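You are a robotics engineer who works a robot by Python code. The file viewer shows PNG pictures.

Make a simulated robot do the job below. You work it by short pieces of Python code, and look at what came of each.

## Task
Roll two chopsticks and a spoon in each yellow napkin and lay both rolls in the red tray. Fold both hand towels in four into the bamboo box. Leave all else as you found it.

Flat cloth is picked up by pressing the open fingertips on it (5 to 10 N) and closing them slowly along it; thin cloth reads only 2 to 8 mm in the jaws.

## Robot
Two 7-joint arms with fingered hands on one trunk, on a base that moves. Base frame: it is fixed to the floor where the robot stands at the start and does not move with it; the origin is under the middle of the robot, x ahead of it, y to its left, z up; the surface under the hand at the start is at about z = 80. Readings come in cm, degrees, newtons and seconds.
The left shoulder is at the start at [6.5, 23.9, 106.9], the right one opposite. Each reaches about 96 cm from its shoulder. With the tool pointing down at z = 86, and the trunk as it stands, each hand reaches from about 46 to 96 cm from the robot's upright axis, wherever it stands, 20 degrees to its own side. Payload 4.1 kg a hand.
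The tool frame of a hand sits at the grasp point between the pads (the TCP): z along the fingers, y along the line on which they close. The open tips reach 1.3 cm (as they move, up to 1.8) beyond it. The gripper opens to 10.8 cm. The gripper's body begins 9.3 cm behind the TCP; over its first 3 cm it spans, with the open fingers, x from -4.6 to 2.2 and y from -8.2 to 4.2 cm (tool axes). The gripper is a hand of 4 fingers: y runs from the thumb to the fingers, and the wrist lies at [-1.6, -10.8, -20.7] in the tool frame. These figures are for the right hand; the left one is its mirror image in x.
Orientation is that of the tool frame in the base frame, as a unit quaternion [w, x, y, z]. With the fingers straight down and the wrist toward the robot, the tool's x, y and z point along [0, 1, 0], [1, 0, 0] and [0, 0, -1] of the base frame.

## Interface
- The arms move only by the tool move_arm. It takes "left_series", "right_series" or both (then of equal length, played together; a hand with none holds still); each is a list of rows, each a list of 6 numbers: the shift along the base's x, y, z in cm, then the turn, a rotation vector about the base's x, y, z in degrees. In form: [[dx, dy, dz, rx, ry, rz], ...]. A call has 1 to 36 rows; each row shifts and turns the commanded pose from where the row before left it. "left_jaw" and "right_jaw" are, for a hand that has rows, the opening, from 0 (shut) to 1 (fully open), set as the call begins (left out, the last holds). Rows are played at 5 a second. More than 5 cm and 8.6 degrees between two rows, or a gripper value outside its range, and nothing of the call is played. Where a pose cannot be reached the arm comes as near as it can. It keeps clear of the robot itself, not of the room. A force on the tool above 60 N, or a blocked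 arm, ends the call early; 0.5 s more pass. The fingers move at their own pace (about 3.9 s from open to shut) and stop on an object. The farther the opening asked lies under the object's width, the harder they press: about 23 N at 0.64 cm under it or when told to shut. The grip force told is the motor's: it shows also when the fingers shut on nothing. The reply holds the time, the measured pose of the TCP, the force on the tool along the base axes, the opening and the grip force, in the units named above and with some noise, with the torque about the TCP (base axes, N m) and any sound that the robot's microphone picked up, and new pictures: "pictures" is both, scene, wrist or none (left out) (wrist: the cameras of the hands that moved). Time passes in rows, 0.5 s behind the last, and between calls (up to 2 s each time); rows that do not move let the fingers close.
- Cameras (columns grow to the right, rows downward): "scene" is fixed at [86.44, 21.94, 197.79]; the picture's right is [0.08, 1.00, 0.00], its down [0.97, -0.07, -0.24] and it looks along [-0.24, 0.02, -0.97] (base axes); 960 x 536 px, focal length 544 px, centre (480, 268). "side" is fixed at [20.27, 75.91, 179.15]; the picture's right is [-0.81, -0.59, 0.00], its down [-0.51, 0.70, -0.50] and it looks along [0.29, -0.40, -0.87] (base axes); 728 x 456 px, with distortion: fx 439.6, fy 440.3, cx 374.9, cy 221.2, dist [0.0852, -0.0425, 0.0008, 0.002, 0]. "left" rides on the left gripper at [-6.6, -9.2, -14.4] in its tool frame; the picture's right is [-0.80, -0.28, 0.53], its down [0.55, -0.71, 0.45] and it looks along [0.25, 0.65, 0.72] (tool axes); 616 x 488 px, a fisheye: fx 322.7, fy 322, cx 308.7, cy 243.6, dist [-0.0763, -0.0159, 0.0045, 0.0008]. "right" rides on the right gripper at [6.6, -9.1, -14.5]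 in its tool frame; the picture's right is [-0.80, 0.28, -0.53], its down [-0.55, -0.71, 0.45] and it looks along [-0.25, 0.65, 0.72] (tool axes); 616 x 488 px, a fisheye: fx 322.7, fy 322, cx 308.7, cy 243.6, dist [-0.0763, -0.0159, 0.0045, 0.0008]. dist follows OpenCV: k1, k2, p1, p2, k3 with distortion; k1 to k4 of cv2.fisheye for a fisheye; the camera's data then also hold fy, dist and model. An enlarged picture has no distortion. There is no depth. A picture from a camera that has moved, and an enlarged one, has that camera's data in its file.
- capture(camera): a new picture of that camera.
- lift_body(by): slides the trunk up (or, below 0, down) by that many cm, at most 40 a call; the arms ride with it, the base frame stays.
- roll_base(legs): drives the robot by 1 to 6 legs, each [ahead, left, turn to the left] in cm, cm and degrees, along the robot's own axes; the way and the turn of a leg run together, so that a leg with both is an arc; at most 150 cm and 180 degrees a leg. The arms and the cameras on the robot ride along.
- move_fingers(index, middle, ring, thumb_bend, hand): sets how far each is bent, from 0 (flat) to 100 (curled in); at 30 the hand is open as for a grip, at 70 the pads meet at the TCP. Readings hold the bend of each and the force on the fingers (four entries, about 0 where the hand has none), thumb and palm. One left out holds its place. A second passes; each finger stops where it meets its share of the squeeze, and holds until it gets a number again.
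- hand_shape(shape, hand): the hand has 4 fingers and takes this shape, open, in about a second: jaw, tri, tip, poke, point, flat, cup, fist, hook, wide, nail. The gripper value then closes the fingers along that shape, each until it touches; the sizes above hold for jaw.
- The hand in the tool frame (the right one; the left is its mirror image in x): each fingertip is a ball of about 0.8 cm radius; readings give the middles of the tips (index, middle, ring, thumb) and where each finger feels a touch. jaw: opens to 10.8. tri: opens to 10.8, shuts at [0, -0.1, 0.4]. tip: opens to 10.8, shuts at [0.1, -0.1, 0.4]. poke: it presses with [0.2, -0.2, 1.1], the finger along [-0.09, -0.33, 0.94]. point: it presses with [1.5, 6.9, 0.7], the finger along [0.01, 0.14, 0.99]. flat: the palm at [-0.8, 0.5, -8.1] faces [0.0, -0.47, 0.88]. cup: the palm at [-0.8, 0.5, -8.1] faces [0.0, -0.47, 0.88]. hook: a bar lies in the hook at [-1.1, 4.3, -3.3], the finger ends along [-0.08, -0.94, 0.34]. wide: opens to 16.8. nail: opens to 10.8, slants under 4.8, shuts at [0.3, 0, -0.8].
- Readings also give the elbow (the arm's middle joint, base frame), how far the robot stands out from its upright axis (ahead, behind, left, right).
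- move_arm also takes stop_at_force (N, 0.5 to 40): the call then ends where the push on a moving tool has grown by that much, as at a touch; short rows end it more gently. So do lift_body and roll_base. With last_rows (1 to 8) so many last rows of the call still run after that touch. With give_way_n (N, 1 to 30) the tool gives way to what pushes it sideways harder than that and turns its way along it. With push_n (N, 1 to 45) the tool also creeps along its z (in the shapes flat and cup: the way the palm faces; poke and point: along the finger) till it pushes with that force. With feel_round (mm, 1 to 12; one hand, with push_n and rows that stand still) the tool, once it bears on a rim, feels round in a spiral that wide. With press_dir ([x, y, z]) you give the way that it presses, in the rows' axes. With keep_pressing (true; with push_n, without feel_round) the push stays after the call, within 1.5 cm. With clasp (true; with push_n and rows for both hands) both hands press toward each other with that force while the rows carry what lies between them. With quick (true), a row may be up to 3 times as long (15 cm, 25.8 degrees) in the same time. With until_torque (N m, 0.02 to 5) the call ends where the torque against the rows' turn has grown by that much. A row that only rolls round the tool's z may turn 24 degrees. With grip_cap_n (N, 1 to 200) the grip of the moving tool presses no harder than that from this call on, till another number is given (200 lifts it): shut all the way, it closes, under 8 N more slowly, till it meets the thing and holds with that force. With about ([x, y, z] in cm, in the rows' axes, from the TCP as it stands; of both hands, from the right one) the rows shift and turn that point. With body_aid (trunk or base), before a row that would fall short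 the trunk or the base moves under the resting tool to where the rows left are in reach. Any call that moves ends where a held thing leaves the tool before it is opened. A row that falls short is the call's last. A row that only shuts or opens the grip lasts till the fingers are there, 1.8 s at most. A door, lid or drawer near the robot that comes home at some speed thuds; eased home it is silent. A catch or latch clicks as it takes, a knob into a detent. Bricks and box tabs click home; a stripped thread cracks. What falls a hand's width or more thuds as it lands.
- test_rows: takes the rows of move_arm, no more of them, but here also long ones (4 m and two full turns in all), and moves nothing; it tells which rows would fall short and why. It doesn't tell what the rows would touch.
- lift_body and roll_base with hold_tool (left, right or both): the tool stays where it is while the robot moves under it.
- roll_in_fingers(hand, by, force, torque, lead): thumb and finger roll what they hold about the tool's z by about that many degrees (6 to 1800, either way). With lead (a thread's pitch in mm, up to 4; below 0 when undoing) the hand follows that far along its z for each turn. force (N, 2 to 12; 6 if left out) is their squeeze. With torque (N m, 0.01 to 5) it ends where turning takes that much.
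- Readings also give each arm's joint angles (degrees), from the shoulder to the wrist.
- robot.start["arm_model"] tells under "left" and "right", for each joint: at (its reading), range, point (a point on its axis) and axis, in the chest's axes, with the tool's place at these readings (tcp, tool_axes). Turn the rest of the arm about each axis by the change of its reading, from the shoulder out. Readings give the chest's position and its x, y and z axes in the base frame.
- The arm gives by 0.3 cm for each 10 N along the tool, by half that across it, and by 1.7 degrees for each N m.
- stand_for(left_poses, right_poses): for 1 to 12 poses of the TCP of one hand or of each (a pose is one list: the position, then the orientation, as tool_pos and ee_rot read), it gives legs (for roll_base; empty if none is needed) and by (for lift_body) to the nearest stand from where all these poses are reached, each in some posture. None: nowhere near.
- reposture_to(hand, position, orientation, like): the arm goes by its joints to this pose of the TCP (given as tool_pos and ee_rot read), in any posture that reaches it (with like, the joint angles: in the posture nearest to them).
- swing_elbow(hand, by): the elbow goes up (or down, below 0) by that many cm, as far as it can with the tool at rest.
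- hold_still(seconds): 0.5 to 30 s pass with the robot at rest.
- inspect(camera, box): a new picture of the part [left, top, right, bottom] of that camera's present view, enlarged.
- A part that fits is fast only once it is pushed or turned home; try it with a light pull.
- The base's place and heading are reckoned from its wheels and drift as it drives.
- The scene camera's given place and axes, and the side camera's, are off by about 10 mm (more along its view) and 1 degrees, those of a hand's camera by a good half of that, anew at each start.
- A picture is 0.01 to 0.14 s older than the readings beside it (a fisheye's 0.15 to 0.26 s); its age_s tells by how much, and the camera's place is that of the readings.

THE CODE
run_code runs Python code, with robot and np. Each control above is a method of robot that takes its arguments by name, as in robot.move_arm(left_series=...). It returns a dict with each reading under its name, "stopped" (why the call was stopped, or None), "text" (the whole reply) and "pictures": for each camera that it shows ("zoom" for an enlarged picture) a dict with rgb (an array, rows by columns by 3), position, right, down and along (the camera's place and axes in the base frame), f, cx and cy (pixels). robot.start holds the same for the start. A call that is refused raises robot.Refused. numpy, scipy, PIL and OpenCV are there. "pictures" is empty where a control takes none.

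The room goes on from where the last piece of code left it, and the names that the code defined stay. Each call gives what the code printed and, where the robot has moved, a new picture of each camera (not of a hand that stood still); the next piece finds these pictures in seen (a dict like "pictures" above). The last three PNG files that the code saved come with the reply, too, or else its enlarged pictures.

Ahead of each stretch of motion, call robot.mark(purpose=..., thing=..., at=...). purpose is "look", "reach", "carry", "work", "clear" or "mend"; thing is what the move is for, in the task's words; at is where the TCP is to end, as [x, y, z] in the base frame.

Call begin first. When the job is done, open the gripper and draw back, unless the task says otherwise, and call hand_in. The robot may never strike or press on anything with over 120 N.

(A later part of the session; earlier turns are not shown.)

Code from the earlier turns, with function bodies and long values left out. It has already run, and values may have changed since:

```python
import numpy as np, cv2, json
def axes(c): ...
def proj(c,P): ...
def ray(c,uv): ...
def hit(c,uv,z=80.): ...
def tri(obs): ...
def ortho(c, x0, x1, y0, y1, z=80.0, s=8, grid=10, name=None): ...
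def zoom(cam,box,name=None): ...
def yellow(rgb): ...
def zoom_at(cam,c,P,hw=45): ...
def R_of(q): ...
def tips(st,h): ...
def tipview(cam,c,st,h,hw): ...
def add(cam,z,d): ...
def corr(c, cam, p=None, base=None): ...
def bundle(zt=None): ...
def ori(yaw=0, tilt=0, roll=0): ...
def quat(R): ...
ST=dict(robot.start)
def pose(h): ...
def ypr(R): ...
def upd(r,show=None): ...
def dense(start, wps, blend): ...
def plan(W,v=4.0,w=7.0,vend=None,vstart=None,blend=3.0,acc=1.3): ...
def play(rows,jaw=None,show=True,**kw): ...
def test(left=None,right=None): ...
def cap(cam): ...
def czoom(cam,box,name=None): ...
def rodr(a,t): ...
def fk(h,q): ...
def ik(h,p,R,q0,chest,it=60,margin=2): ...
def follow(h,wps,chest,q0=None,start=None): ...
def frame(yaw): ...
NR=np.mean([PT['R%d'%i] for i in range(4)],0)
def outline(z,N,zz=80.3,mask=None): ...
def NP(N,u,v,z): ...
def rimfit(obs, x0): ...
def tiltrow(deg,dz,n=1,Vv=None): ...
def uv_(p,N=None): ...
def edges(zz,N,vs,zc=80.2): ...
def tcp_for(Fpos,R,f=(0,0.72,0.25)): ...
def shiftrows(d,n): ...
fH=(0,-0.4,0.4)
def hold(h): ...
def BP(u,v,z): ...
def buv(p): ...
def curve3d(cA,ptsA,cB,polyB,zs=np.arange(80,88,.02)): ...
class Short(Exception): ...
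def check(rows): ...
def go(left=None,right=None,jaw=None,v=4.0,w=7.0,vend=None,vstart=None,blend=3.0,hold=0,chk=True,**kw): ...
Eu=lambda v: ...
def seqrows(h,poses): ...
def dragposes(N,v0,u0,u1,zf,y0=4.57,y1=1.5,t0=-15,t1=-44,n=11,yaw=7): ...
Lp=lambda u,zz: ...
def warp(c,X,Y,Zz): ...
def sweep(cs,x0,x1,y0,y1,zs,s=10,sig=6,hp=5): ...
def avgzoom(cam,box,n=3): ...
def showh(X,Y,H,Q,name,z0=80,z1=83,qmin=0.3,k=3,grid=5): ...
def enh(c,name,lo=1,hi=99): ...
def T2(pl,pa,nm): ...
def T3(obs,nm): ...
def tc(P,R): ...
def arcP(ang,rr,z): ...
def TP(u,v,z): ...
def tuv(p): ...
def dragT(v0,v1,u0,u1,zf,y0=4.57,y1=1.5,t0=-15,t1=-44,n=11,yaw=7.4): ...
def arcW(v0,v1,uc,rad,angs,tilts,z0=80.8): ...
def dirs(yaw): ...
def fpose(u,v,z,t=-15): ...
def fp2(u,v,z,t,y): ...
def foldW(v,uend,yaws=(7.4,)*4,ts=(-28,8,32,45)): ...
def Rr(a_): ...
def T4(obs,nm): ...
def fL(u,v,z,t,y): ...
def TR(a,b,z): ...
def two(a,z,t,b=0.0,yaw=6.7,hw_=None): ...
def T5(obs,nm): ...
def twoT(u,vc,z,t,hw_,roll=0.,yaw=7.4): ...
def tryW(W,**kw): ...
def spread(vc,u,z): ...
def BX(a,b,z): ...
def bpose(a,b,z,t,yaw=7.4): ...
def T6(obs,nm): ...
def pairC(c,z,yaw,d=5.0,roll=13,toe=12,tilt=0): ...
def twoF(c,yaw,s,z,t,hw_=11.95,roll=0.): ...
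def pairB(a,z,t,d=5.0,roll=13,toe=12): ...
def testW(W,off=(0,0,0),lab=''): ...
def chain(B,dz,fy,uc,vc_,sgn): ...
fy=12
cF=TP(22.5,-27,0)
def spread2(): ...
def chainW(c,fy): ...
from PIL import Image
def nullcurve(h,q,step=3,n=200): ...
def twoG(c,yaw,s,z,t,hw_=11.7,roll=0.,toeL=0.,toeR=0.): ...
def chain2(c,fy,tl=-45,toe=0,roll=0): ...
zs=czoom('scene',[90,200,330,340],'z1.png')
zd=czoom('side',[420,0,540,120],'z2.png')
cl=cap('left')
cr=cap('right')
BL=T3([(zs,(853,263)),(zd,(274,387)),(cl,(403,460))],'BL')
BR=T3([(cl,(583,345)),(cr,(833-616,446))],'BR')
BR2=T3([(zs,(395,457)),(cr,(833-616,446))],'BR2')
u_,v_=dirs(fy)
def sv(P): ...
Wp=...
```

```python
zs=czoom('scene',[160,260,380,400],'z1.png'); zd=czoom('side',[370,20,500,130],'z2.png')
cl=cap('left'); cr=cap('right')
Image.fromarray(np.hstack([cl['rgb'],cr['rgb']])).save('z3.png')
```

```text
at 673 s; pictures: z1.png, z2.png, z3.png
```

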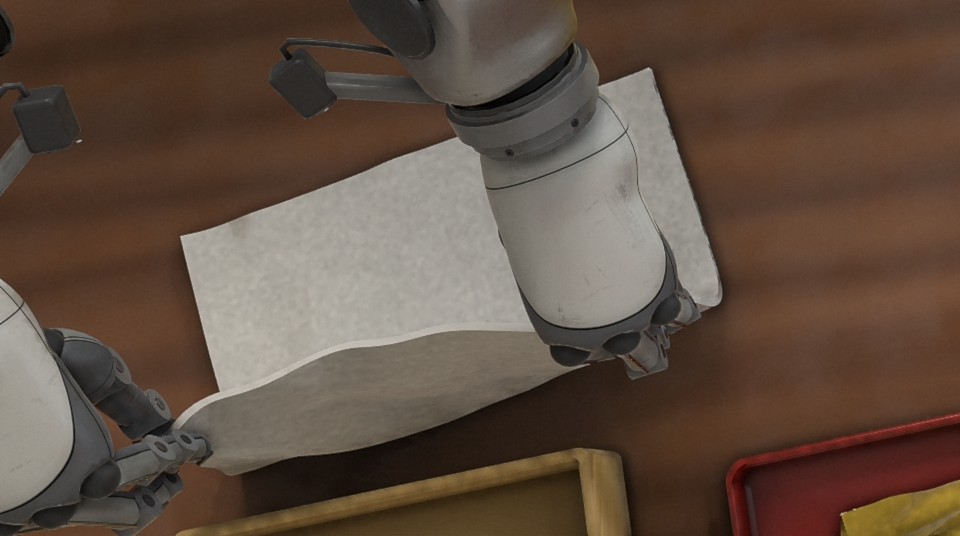

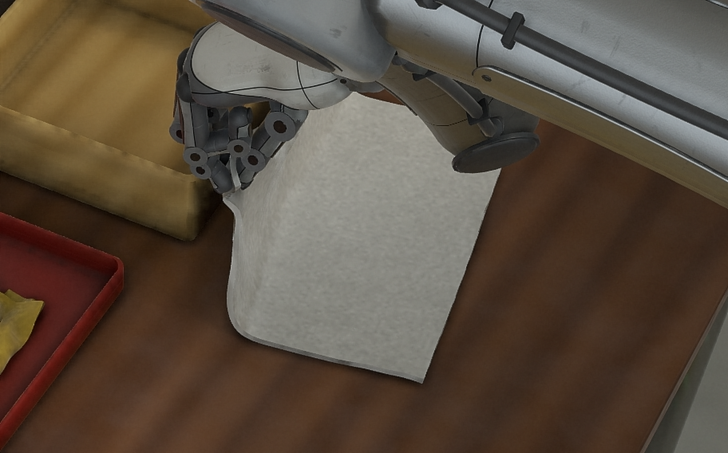

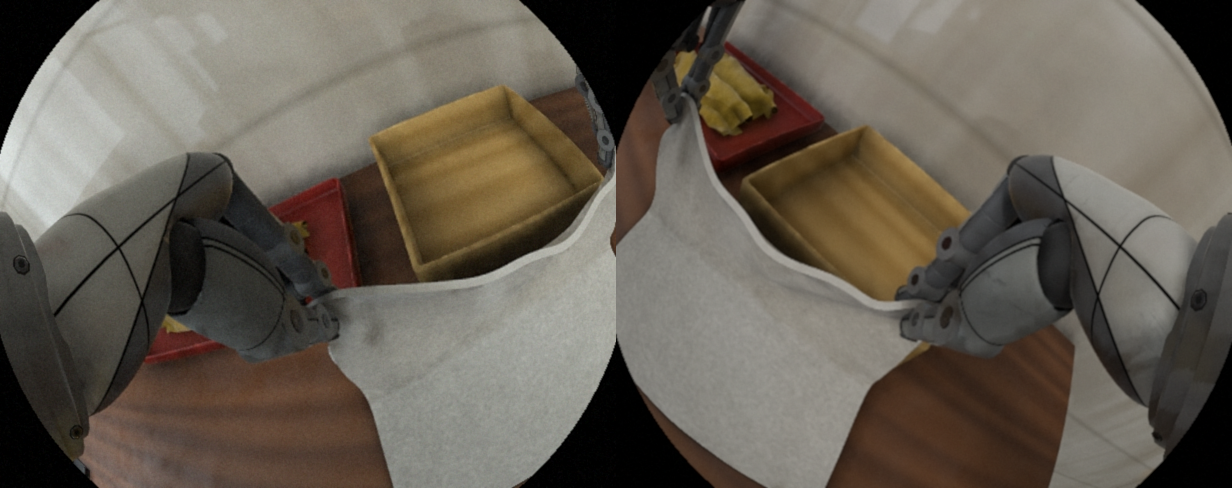

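```python
NL=T3([(zs,(650,68)),(zd,(423,380))],'NL'); print(sv(NL))
NL=hit(zs,(650,68),80.45); NR=hit(zs,(181,236),80.45); print(sv(NL),sv(NR),np.linalg.norm(NL-NR))
print('bend L',sv(hit(zs,(722,290),80.8)), 'mid',sv(hit(zs,(385,161),80.45)))
print(sv(hold('left')),sv(hold('right')))
print(fH)
zl=czoom('left',[260,240,420,400],'z1.png'); zr=czoom('right',[220,240,380,400],'z2.png')
```

```text
NL [ 57.78 -12.56  80.67] [0.04, 0.04]
[-5.95 12.84 80.67]
Traceback (most recent call last):
  File "code254", line 2, in <module>
    NL=hit(zs,(650,68),80.45); NR=hit(zs,(181,236),80.45); print(sv(NL),sv(NR),np.linalg.norm(NL-NR))
                                                                 ~~^^^^
  File "code251", line 5, in sv
    def sv(P): d=np.array(P)-np.array([cF[0],cF[1],0]); return np.array([d@u_,d@v_,P[2]]).round(2)
                                                                                   ~^^^
IndexError: index 2 is out of bounds for axis 0 with size 1
at 673 s; pictures: none, as the robot has not moved
```

```python
H=lambda c,uv,z: np.ravel(hit(c,uv,z))
NL=H(zs,(650,68),80.45); NR=H(zs,(181,236),80.45); print(sv(NL),sv(NR),np.linalg.norm(NL-NR))
print('bend L',sv(H(zs,(722,290),80.8)), 'mid',sv(H(zs,(385,161),80.45)))
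print(sv(hold('left')),sv(hold('right')))
print(fH)
zl=czoom('left',[260,240,420,400],'z1.png'); zr=czoom('right',[220,240,380,400],'z2.png')
```

```text
[-5.98 12.81 80.45] [ -4.01 -14.85  80.45] 27.724934625711928
bend L [ 7.79 14.01 80.8 ] mid [-4.97 -2.93 80.45]
[10.04 11.6  92.76] [ 10.01 -11.51  92.78]
(0, -0.4, 0.4)
at 673 s; pictures: z1.png, z2.png
```

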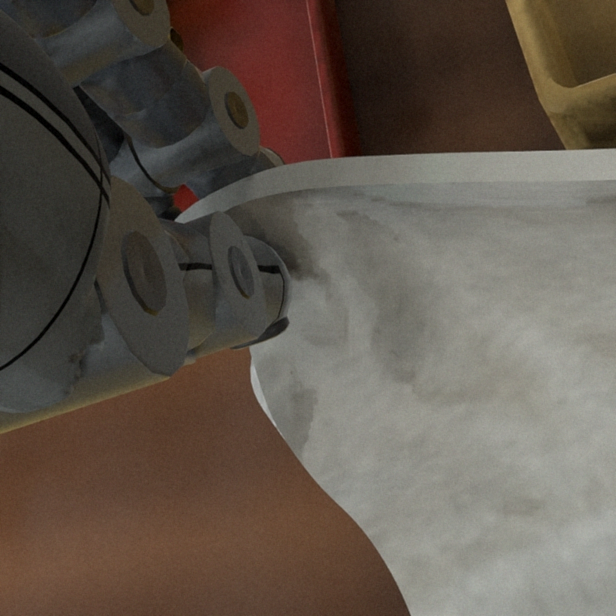

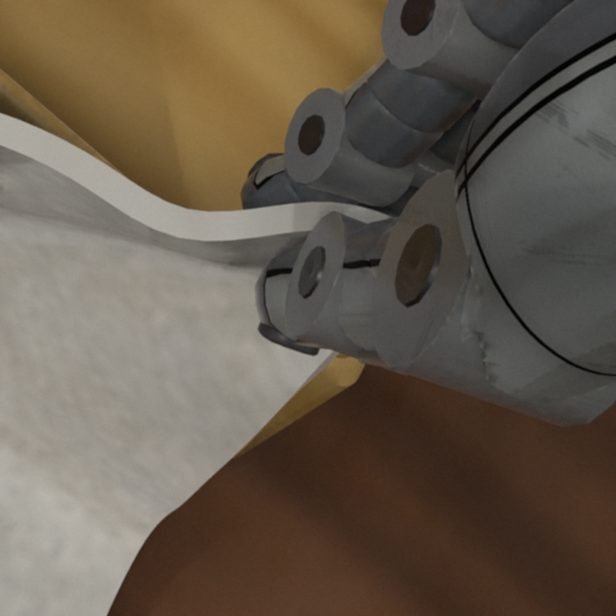

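```python
c1=(NL+NR)/2; d=NL-NR; y1=np.degrees(np.arctan2(d[1],d[0]))-90; print(c1,y1)
def sv1(P):
    u1,v1=dirs(y1); d=np.array(P)-np.array([c1[0],c1[1],0]); return np.array([d@u1,d@v1,P[2]]).round(2)
print(sv1(hold('left')),sv1(hold('right')))
Wf=[twoG(c1,y1,10.5,92.0,-20,hw_=11.6,roll=5,toeL=5),twoG(c1,y1,5.6,88.0,-34,hw_=11.65,roll=8,toeL=9),twoG(c1,y1,3.0,83.2,-40,hw_=11.7,roll=9,toeL=11)]
Wr=[twoG(c1,y1,-0.5,83.6,-40,hw_=12.2,roll=9,toeL=11),twoG(c1,y1,-2,88,-32,hw_=12.2,roll=9,toeL=11)]
c2=c1+dirs(y1)[0]*7
ok=testW(Wf+Wr+chainW(c2,y1)[4:],lab='fold')
if ok:
    robot.mark(purpose='work',thing='white hand towel (first fold)',at=[float(x) for x in Wf[-1][1][0]])
    r=go(left=[w[0] for w in Wf],right=[w[1] for w in Wf],v=1.6,w=4,vstart=0.8,vend=0.6,hold=2)
    print(ST['left_joint angles'],ST['left_elbow'])
```

```text
[ 61.59 -25.92  80.45] 16.08165195681373
[15.9  11.52 92.76] [ 14.22 -11.53  92.78]
fold OK
t 676.4 left [61.24, -13.73, 83.79] ypr [  5.6 -39.9  -9.3] F [0.2, -1.6, 3.5] w 0.0 g 14.0 ff [0.0, 0.0, 0.0, 0.0, 0.1, 0.0]
t 676.4 right [67.71, -36.35, 83.8] ypr [ 15.9 -39.7   9.1] F [-2.0, -0.8, 4.8] w 0.0 g 14.5 ff [0.0, 0.0, 0.1, 0.1, 0.1, 0.0]
[58.6, 21.7, -115.8, 104.5, -19.6, -106.2, 140.5] [47.8, 17.1, 106.6]
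at 676 s; pictures: scene, right, left, side
```

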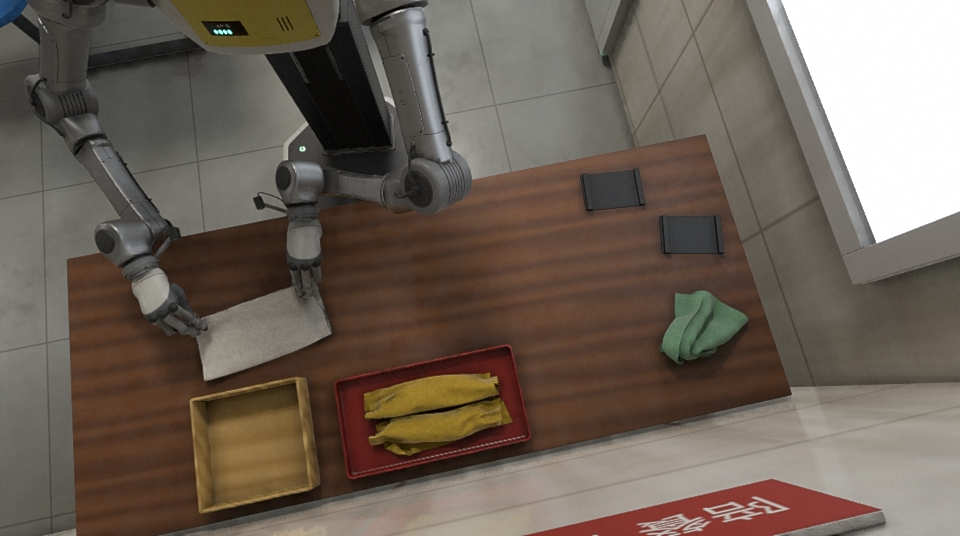

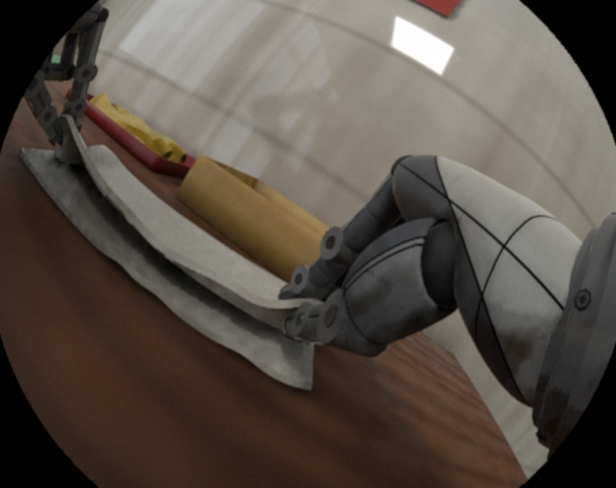

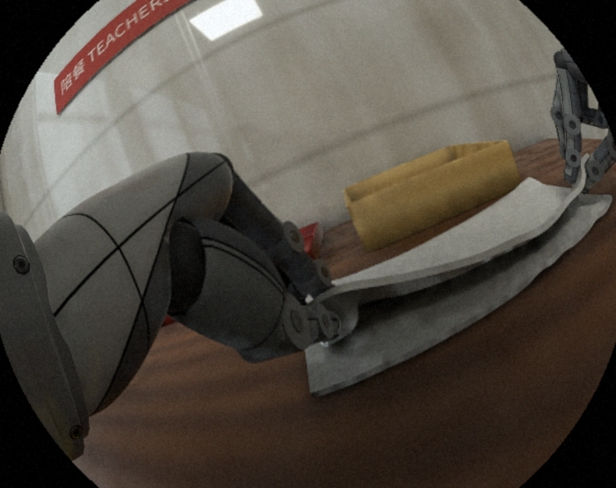

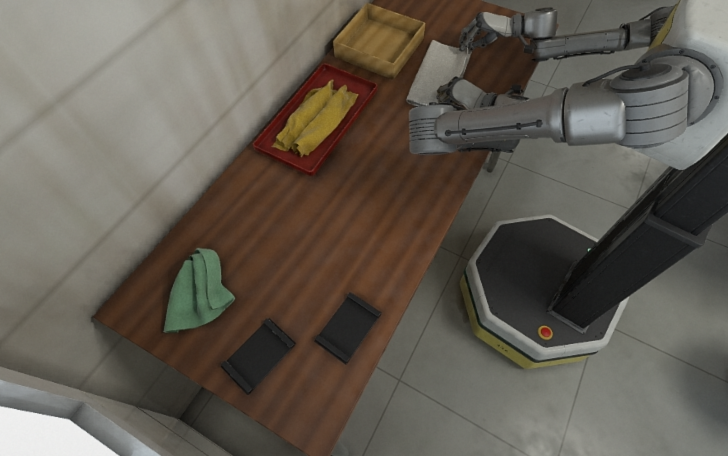

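```python
zs=czoom('scene',[170,265,380,395],'z1.png')
zl=czoom('left',[260,130,616,420],'z2.png'); zr=czoom('right',[0,90,380,410],'z3.png')
```

```text
at 676 s; pictures: z1.png, z2.png, z3.png
```

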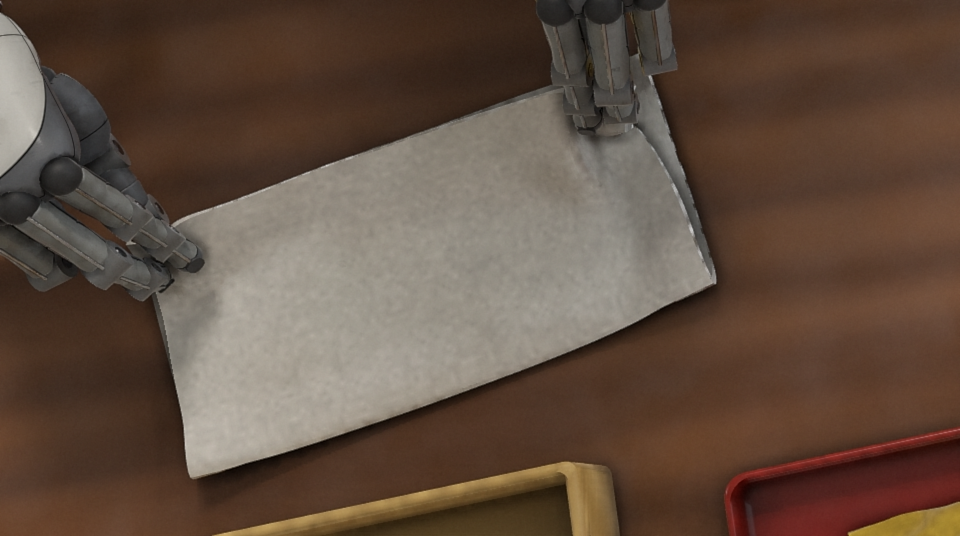

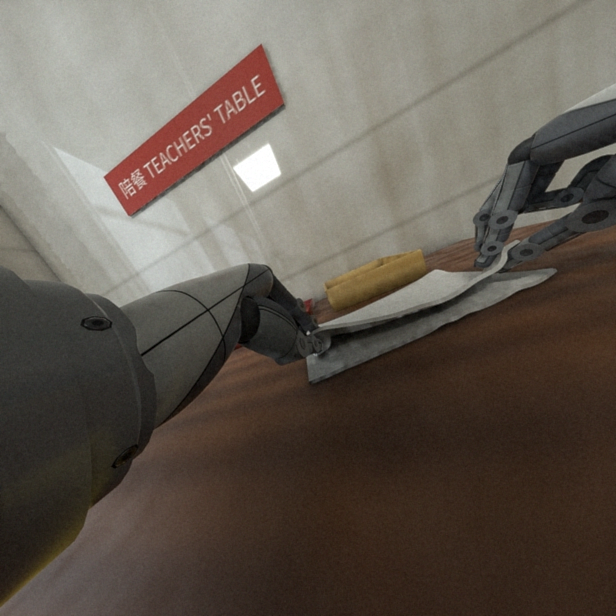

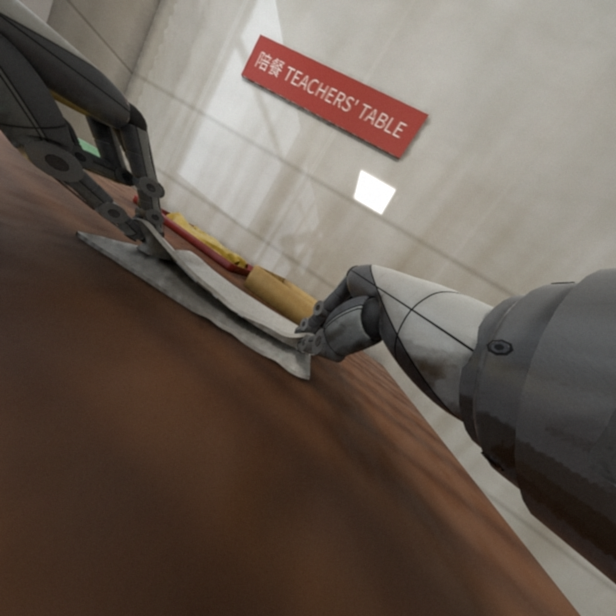

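```python
robot.mark(purpose='clear',thing='white hand towel',at=[float(x) for x in Wr[-1][1][0]])
r=play({'left':[[0.]*6]*3,'right':[[0.]*6]*3},jaw=0.2,show=False)
Wr=[twoG(c1,y1,-0.8,83.4,-40,hw_=12.3,roll=9,toeL=11),twoG(c1,y1,-2.2,89,-30,hw_=12.3,roll=9,toeL=14)]
r=go(left=[w[0] for w in Wr],right=[w[1] for w in Wr],v=1.6,w=4,vstart=0.7,vend=1.0,blend=1.5)
zs=czoom('scene',[170,265,380,395],'z1.png')
```

```text
t 680.3 left [56.31, -14.55, 89.4] ypr [  2.  -30.1  -9. ] F [0.4, -2.7, 2.8] w 2.41 g 0.1 ff [0.1, 0.0, 0.1, 0.0, 0.1, 0.0]
t 680.3 right [63.07, -38.33, 89.57] ypr [ 16.  -30.2   9.1] F [-1.2, -0.1, 1.5] w 2.44 g 0.1 ff [0.0, 0.0, 0.0, 0.0, 0.0, 0.0]
at 680 s; pictures: scene, right, left, side, z1.png
```

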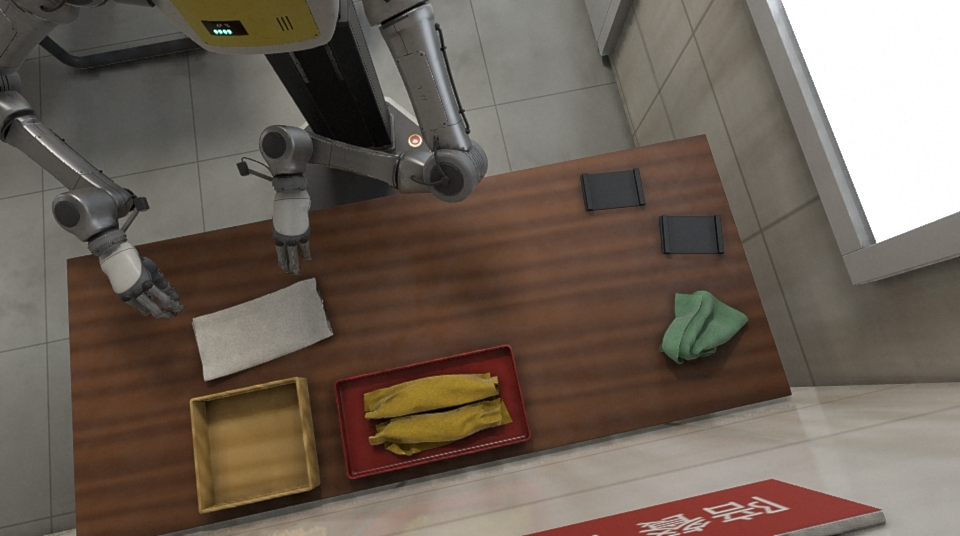

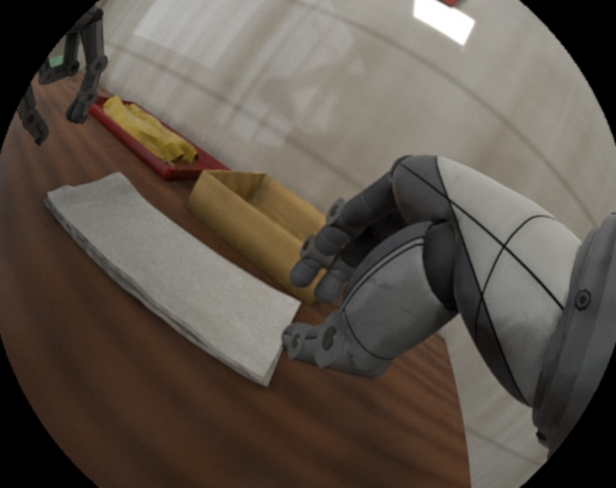

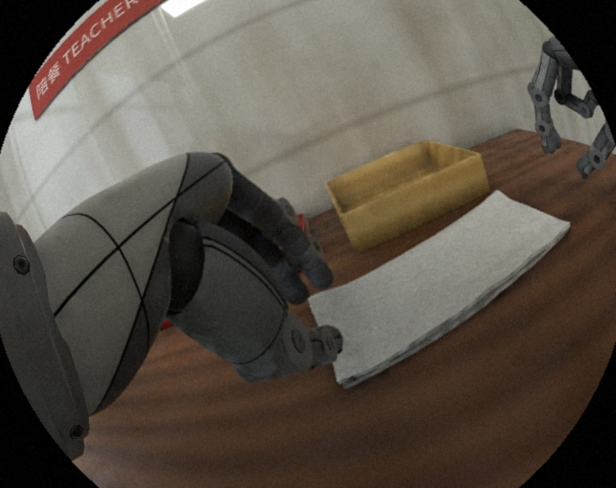

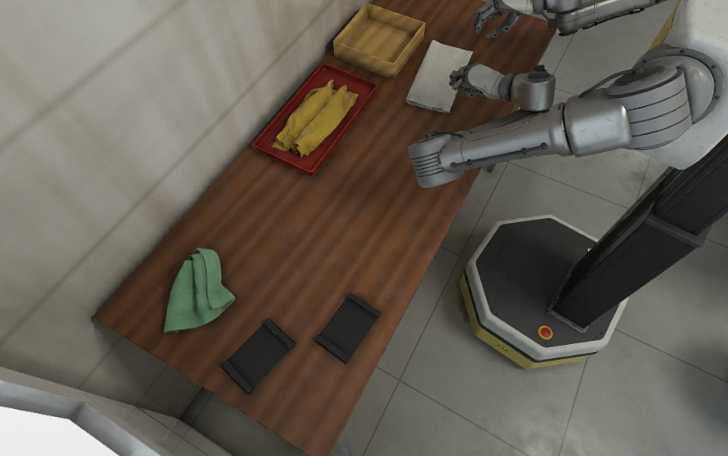

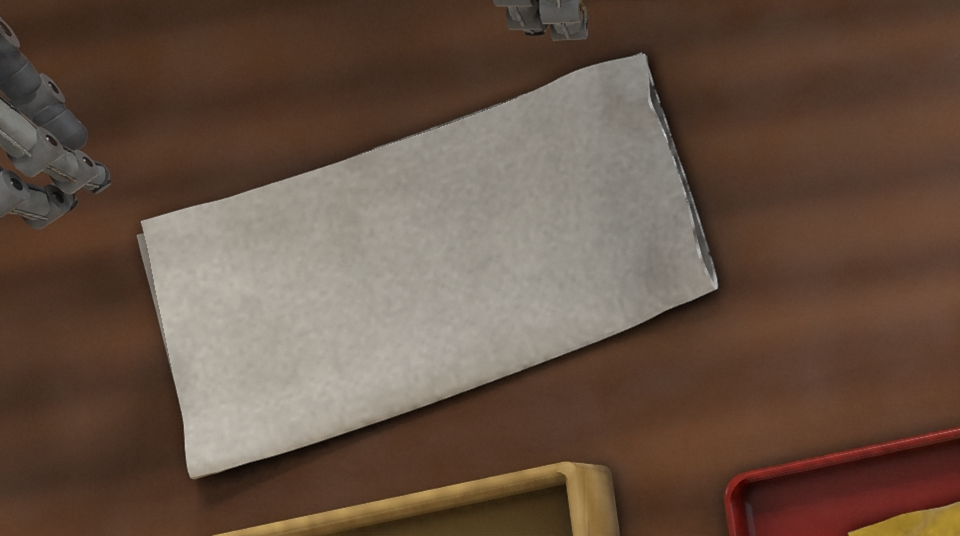

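```python
K=[H(zs,p,80.8) for p in [(645,54),(139,227),(717,287),(191,478)]]
for k in K: print(sv1(k))
cw=np.mean(K,0); d=(K[0]+K[2])-(K[1]+K[3]); yw=np.degrees(np.arctan2(d[1],d[0]))-90; print(cw,yw,sv1(cw))
py=yw-90
Wg=[pairC(cw,91,(yw+py)/2,d=9,roll=8,toe=5,tilt=-10),pairC(cw,87,py),pairC(cw,82.6,py)]
testW(Wg+chainW(cw,yw)[6:],lab='pair')
for w in Wg:
    for h,x in zip(('left','right'),w):
        sg=-1 if h=='left' else 1
        print(h,x[0].round(1),'cam',(x[0]+x[1].apply([6.6*sg,-9.1,-14.5])).round(1),'wrist',(x[0]+x[1].apply([-1.6*sg,-10.8,-20.7])).round(1))
```

```text
[ 0.23 14.05 80.8 ]
[ -0.2  -13.54  80.8 ]
[13.53 14.01 80.8 ]
[ 13.41 -14.11  80.8 ]
[ 68.04  -23.955  80.8  ] 15.513100412207166 [ 6.74  0.1  80.8 ]
pair OK
left [ 72.5 -16.1  91. ] cam [ 60.4 -14.7 104.8] wrist [ 62.4  -5.5 109.3]
right [ 63.6 -31.8  91. ] cam [ 53.7 -23.7 104.2] wrist [ 48.6 -31.4 109. ]
left [ 72.9 -22.6  87. ] cam [ 68.1 -14.7 102.9] wrist [ 77.  -11.4 107.1]
right [ 63.2 -25.3  87. ] cam [ 60.4 -15.6 102.3] wrist [ 51.7 -19.5 106.5]
left [ 72.9 -22.6  82.6] cam [ 68.1 -14.7  98.5] wrist [ 77.  -11.4 102.7]
right [ 63.2 -25.3  82.6] cam [ 60.4 -15.6  97.9] wrist [ 51.7 -19.5 102.1]
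at 680 s; pictures: scene, side
```

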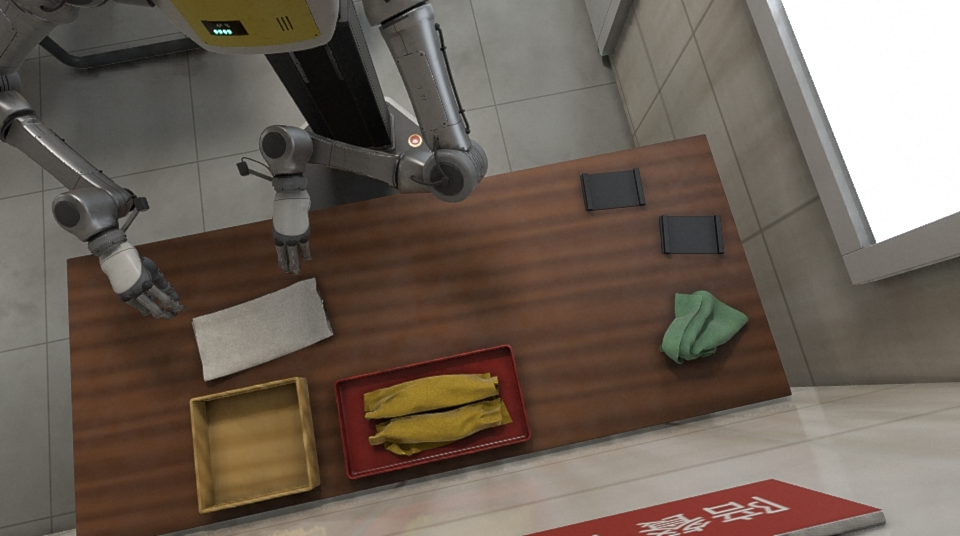

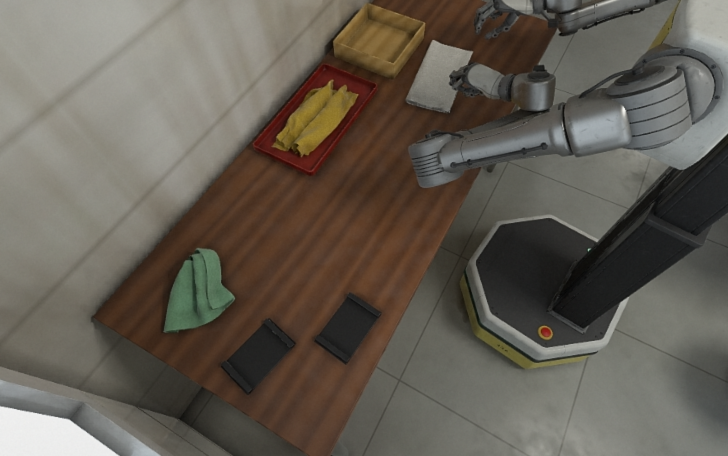

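```python
cw=cw+dirs(yw)[0]*0.1
kw=dict(d=4.4,roll=12,toe=11)
Wg=[pairC(cw,91,(yw+py)/2,d=9,roll=8,toe=5,tilt=-10),pairC(cw,87,py,**kw),pairC(cw,83.2,py,**kw)]
robot.mark(purpose='reach',thing='white hand towel (middle line)',at=[float(x) for x in Wg[-1][1][0]])
r=go(left=[w[0] for w in Wg],right=[w[1] for w in Wg],jaw=0.62,v=3.2,w=7,vend=0.7,hold=1)
for h in('left','right'): print(h,[sv1(t).tolist() for t in tips(ST,h)])
print(ST['left_joint angles'],ST['left_elbow'],ST['right_joint angles'],ST['right_elbow'])
```

```text
t 684.8 left [72.33, -22.78, 83.19] ypr [-85.4   0.3 -12.2] F [2.4, 0.2, -0.2] w 6.79 g 0.0 ff [0.0, 0.0, 0.0, 0.0, 0.0, 0.0]
t 684.8 right [63.9, -25.08, 83.22] ypr [-63.2  -0.1  11.9] F [-1.7, 1.0, 1.4] w 6.53 g 0.2 ff [0.0, 0.0, 0.1, 0.0, 0.1, 0.0]
left [[9.95, -3.91, 82.87], [11.64, -4.11, 82.49], [15.1, 0.4, 88.4], [11.84, 4.15, 82.92]]
right [[4.72, -3.46, 83.16], [2.95, -4.01, 82.69], [-1.55, -0.17, 88.47], [0.83, 3.95, 82.67]]
[92.0, 10.1, -143.8, 57.0, 32.6, 35.0, 85.7] [53.9, 4.4, 124.8] [23.6, 15.1, -49.6, 105.5, -13.5, -110.6, 107.2] [31.8, -43.3, 92.2]
at 685 s; pictures: scene, right, left, side
```

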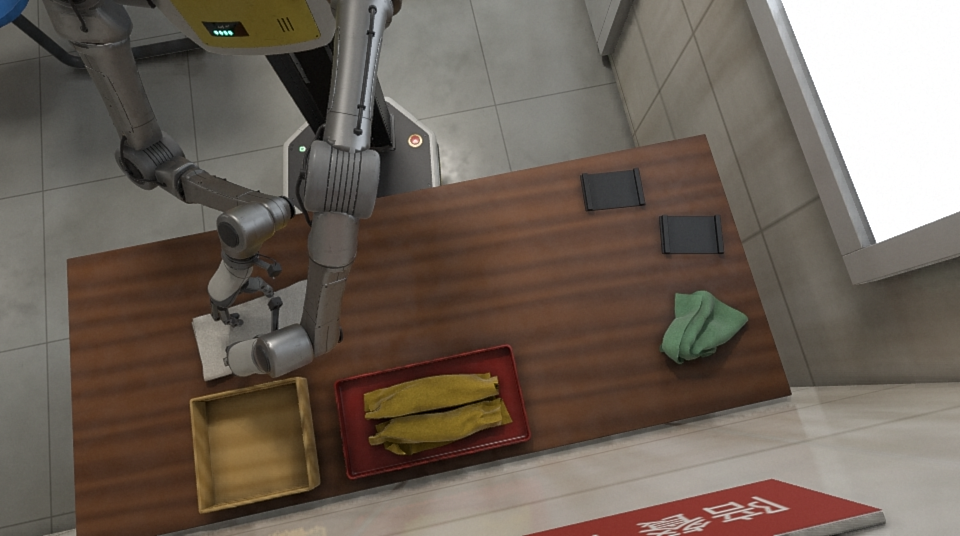

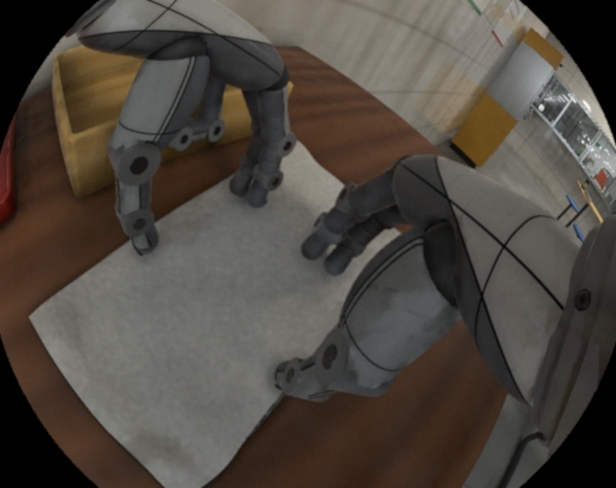

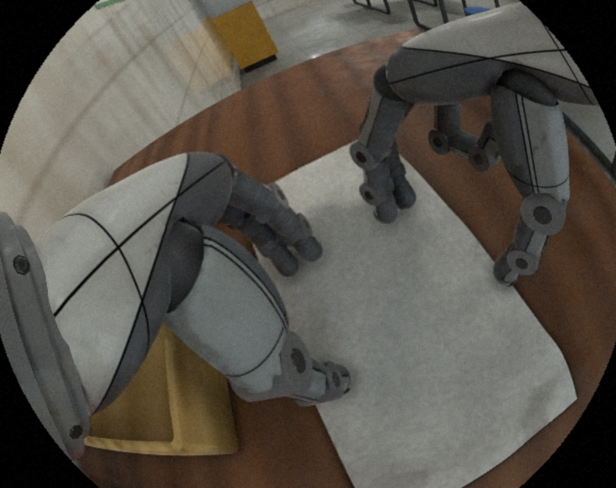

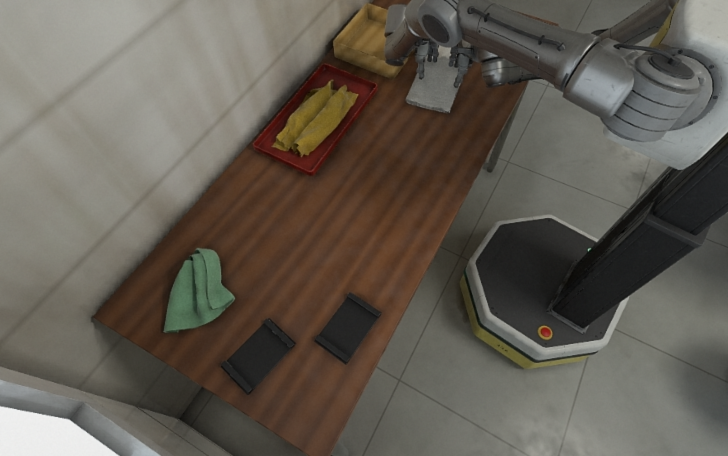

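```python
u1,v1=dirs(y1)
pl,Rl=pose('left'); pr,Rr=pose('right')
Ld=(pl+u1*0.3+[0,0,-1.2],ori(py-11,-2,-11)); Rd=(pr+u1*0.65+[0,0,-1.3],ori(py+10,0,11))
r=go(left=[Ld],right=[Rd],v=0.6,w=2,vstart=0.6,vend=0.4,show=True)
robot.mark(purpose='work',thing='white hand towel (pinch the middle line)',at=[float(x) for x in Rd[0]])
Z=[[0.]*6]
r=play({'left':Z*6,'right':Z*6},push_n=9,press_dir=[0,0,-1])
for h in('left','right'): print(h,[sv1(t).tolist() for t in tips(ST,h)])
print(r['text'][:600])
```

```text
t 685.9 left [72.64, -22.65, 82.1] ypr [-85.4  -2.1 -10.9] F [2.2, 0.6, 0.2] w 6.79 g 0.1 ff [0.0, 0.0, 0.0, 0.0, 0.0, 0.0]
t 685.9 right [64.5, -24.89, 81.98] ypr [-64.6  -0.1  10.9] F [1.2, -1.0, 3.5] w 6.53 g 0.1 ff [0.0, 0.0, 0.0, 0.1, 0.1, 0.0]
t 687.5 left [72.63, -22.69, 81.82] ypr [-85.4  -2.2 -10.7] F [1.2, 0.9, 9.9] w 6.73 g 0.0 ff [0.0, 0.1, 0.0, 0.0, 0.0, 0.0]
t 687.5 right [64.49, -24.86, 81.84] ypr [-64.6  -0.1  11. ] F [0.1, -0.9, 8.3] w 6.61 g 0.1 ff [0.0, 0.0, 0.1, 0.0, 0.0, 0.0]
left [[10.27, -3.92, 81.67], [11.96, -4.14, 81.32], [15.33, 0.65, 87.07], [12.16, 4.22, 81.43]]
right [[5.26, -3.47, 81.76], [3.46, -3.97, 81.32], [-0.85, -0.0, 87.15], [1.55, 4.04, 81.3]]
t: 687.5
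left_tool_pos: [72.63, -22.69, 81.82]
left_ee_rot: [0.017, 0.99, 0.102, -0.094]
left_ft_force: [1.2, 0.9, 9.9]
left_mean force: [1.17, 0.64, 6.93]
left_wrist_torque: [-0.15, 0.43, -0.09]
left_gripper_width: 6.73
left_grasp_force: 0.0
left_shape: tri
left_bend: [45.0, 45.0, 95.0, 45.0]
left_finger forces: [0.0, 0.1, 0.0, 0.0, 0.0, 0.0]
left_fingertips: [[-0.88, 4.04, 0.38], [0.86, 4.13, 0.4], [2.71, -0.81, -5.88], [0.4, -4.22, 0.26]]
left_joint angles: [87.1, 11.9, -137.9, 54.0, 25.8, 33.7, 85.7]
left_elbow: [53.9, 6.2, 122.1]
right_tool_pos: [64.49, -24.86, 81.84]
right_ee_rot: [-0.01
at 688 s; pictures: scene, right, left, side
```

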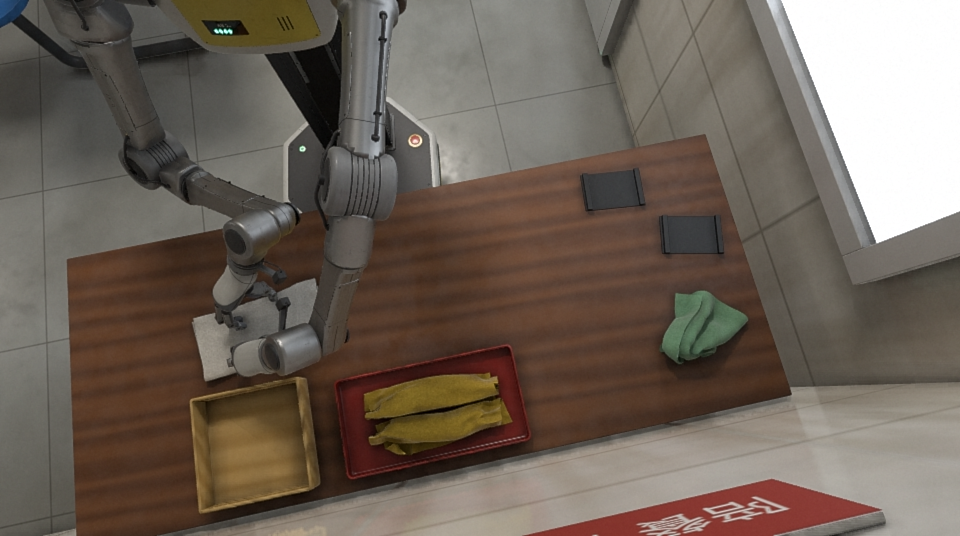

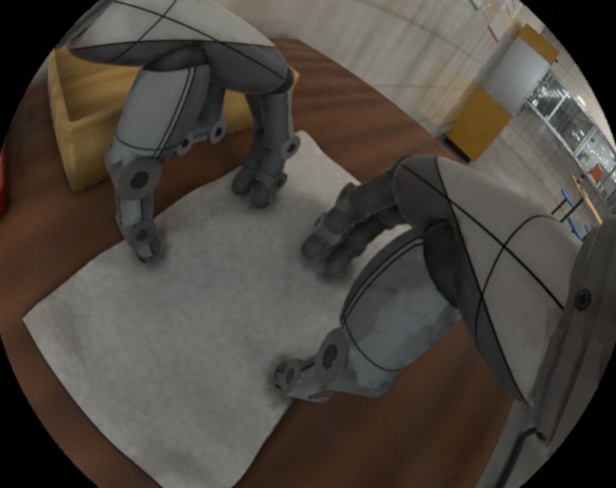

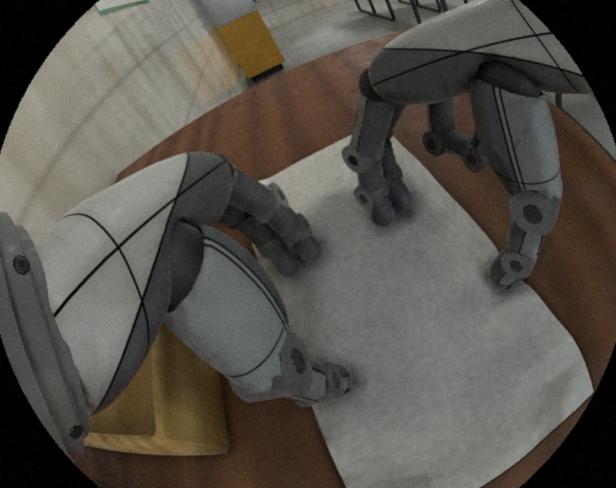

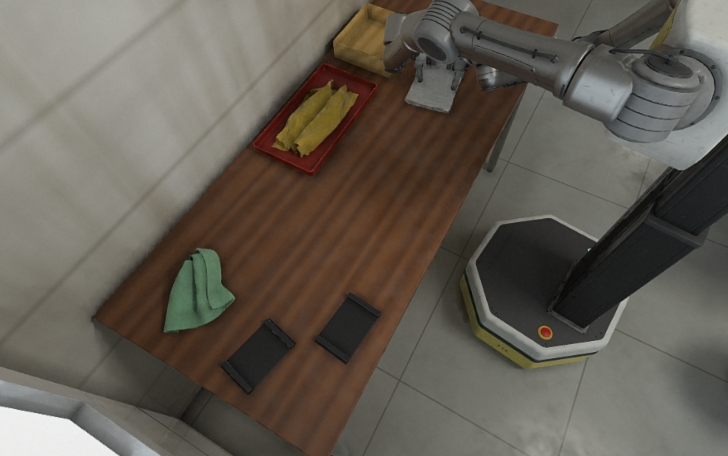

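```python
r=play({'left':Z*16,'right':Z*16},jaw=0.0,push_n=9,press_dir=[0,0,-1],grip_cap_n=16)
print(r['stopped'])
for h in('left','right'): print(h,[sv1(t).tolist() for t in tips(ST,h)])
```

```text
t 694.4 left [72.56, -22.69, 81.75] ypr [-85.5  -2.2 -10.7] F [0.0, 0.6, 9.1] w 0.38 g 16.0 ff [0.0, 0.0, 0.1, 0.0, 0.0, 0.0]
t 694.4 right [64.6, -24.83, 81.82] ypr [-64.6   0.1  11.1] F [2.3, -1.0, 8.9] w 0.38 g 15.8 ff [0.0, 0.1, 0.0, 0.0, 0.1, 0.0]
None
left [[10.26, -0.12, 81.43], [12.17, -0.93, 81.35], [15.45, 0.33, 88.24], [11.48, 1.53, 81.47]]
right [[4.39, 0.21, 81.57], [2.66, -0.98, 81.38], [-0.84, -0.3, 88.22], [2.86, 1.77, 81.46]]
at 694 s; pictures: scene, right, left, side
```

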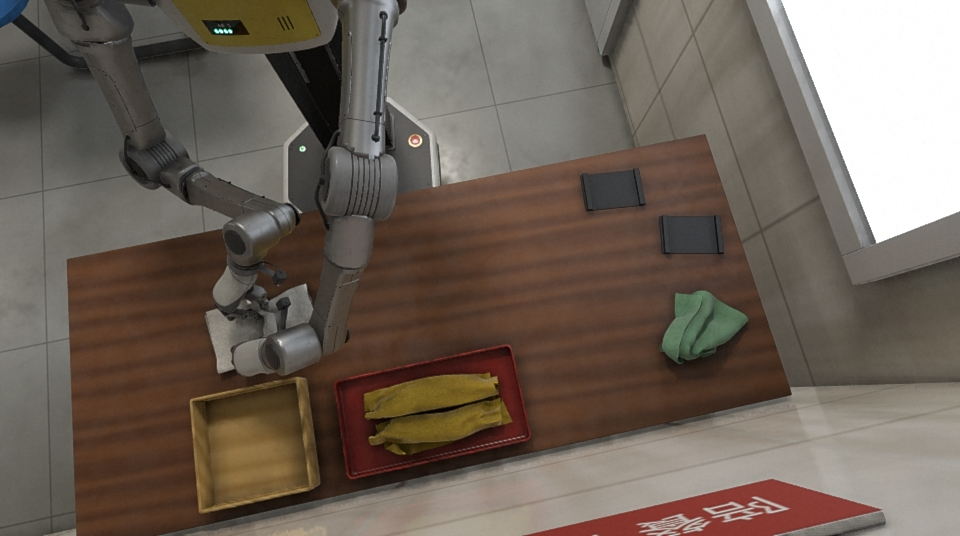

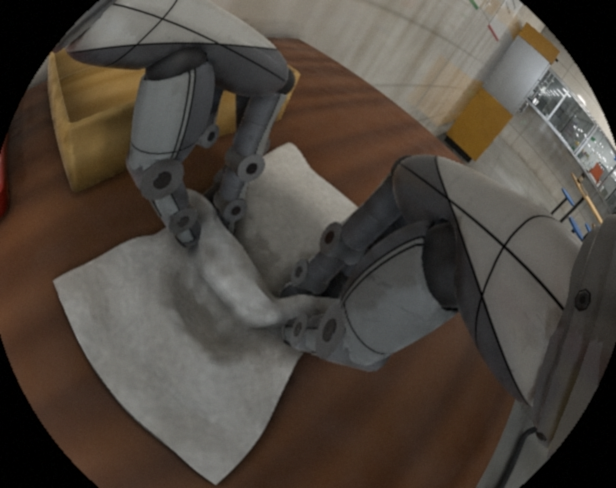

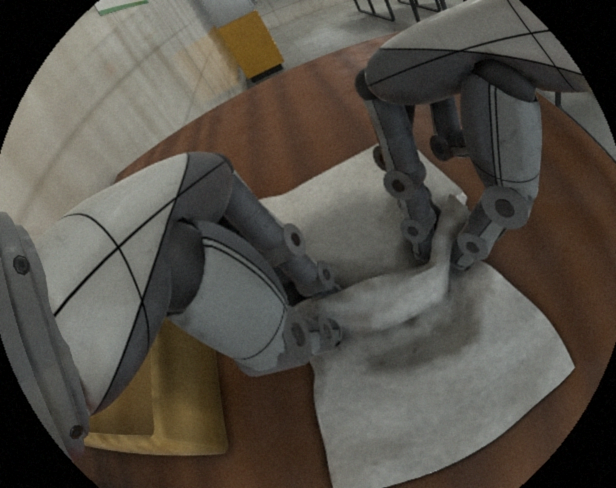

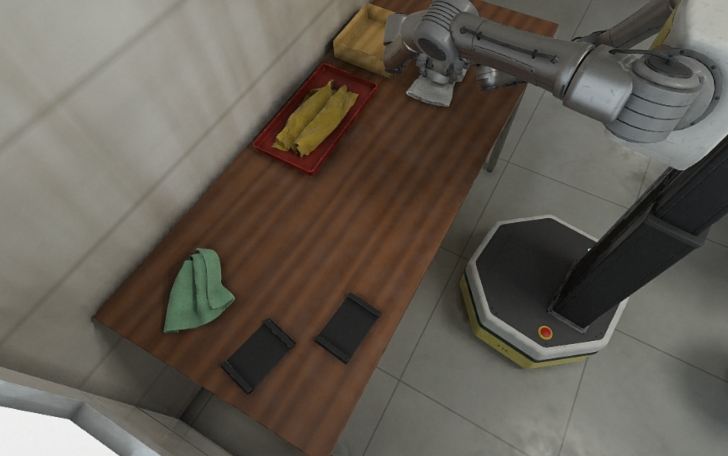

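```python
cm=(pose('left')[0]+pose('right')[0])/2; print(cm,np.linalg.norm(pose('left')[0]-pose('right')[0]))
Wl=[pairC(cm,84,py,d=4.55,roll=11,toe=9),pairC(cm,90,py,d=4.8,roll=11,toe=7),pairC(cm,97,py,d=4.8,roll=11,toe=7)]
robot.mark(purpose='work',thing='white hand towel (second fold)',at=[float(x) for x in Wl[-1][1][0]])
r=go(left=[w[0] for w in Wl],right=[w[1] for w in Wl],v=1.5,w=3,vstart=0.5,vend=0.7,hold=2)
zs=czoom('scene',[170,250,380,400],'z1.png'); zd=czoom('side',[370,10,500,130],'z2.png')
```

```text
[ 68.58  -23.76   81.785] 8.242942435805318
t 698.9 left [72.87, -22.63, 96.35] ypr [-81.8  -0.  -11.6] F [-9.8, -3.2, 0.4] w 0.14 g 15.7 ff [0.0, 0.1, 0.0, 0.0, 0.0, 0.0]
t 698.9 right [64.24, -25.08, 96.64] ypr [-67.8   0.   11.2] F [11.7, 2.4, -3.0] w 0.23 g 16.3 ff [0.0, 0.1, 0.0, 0.0, 0.0, 0.0]
at 700 s; pictures: scene, right, left, side, z1.png, z2.png
```

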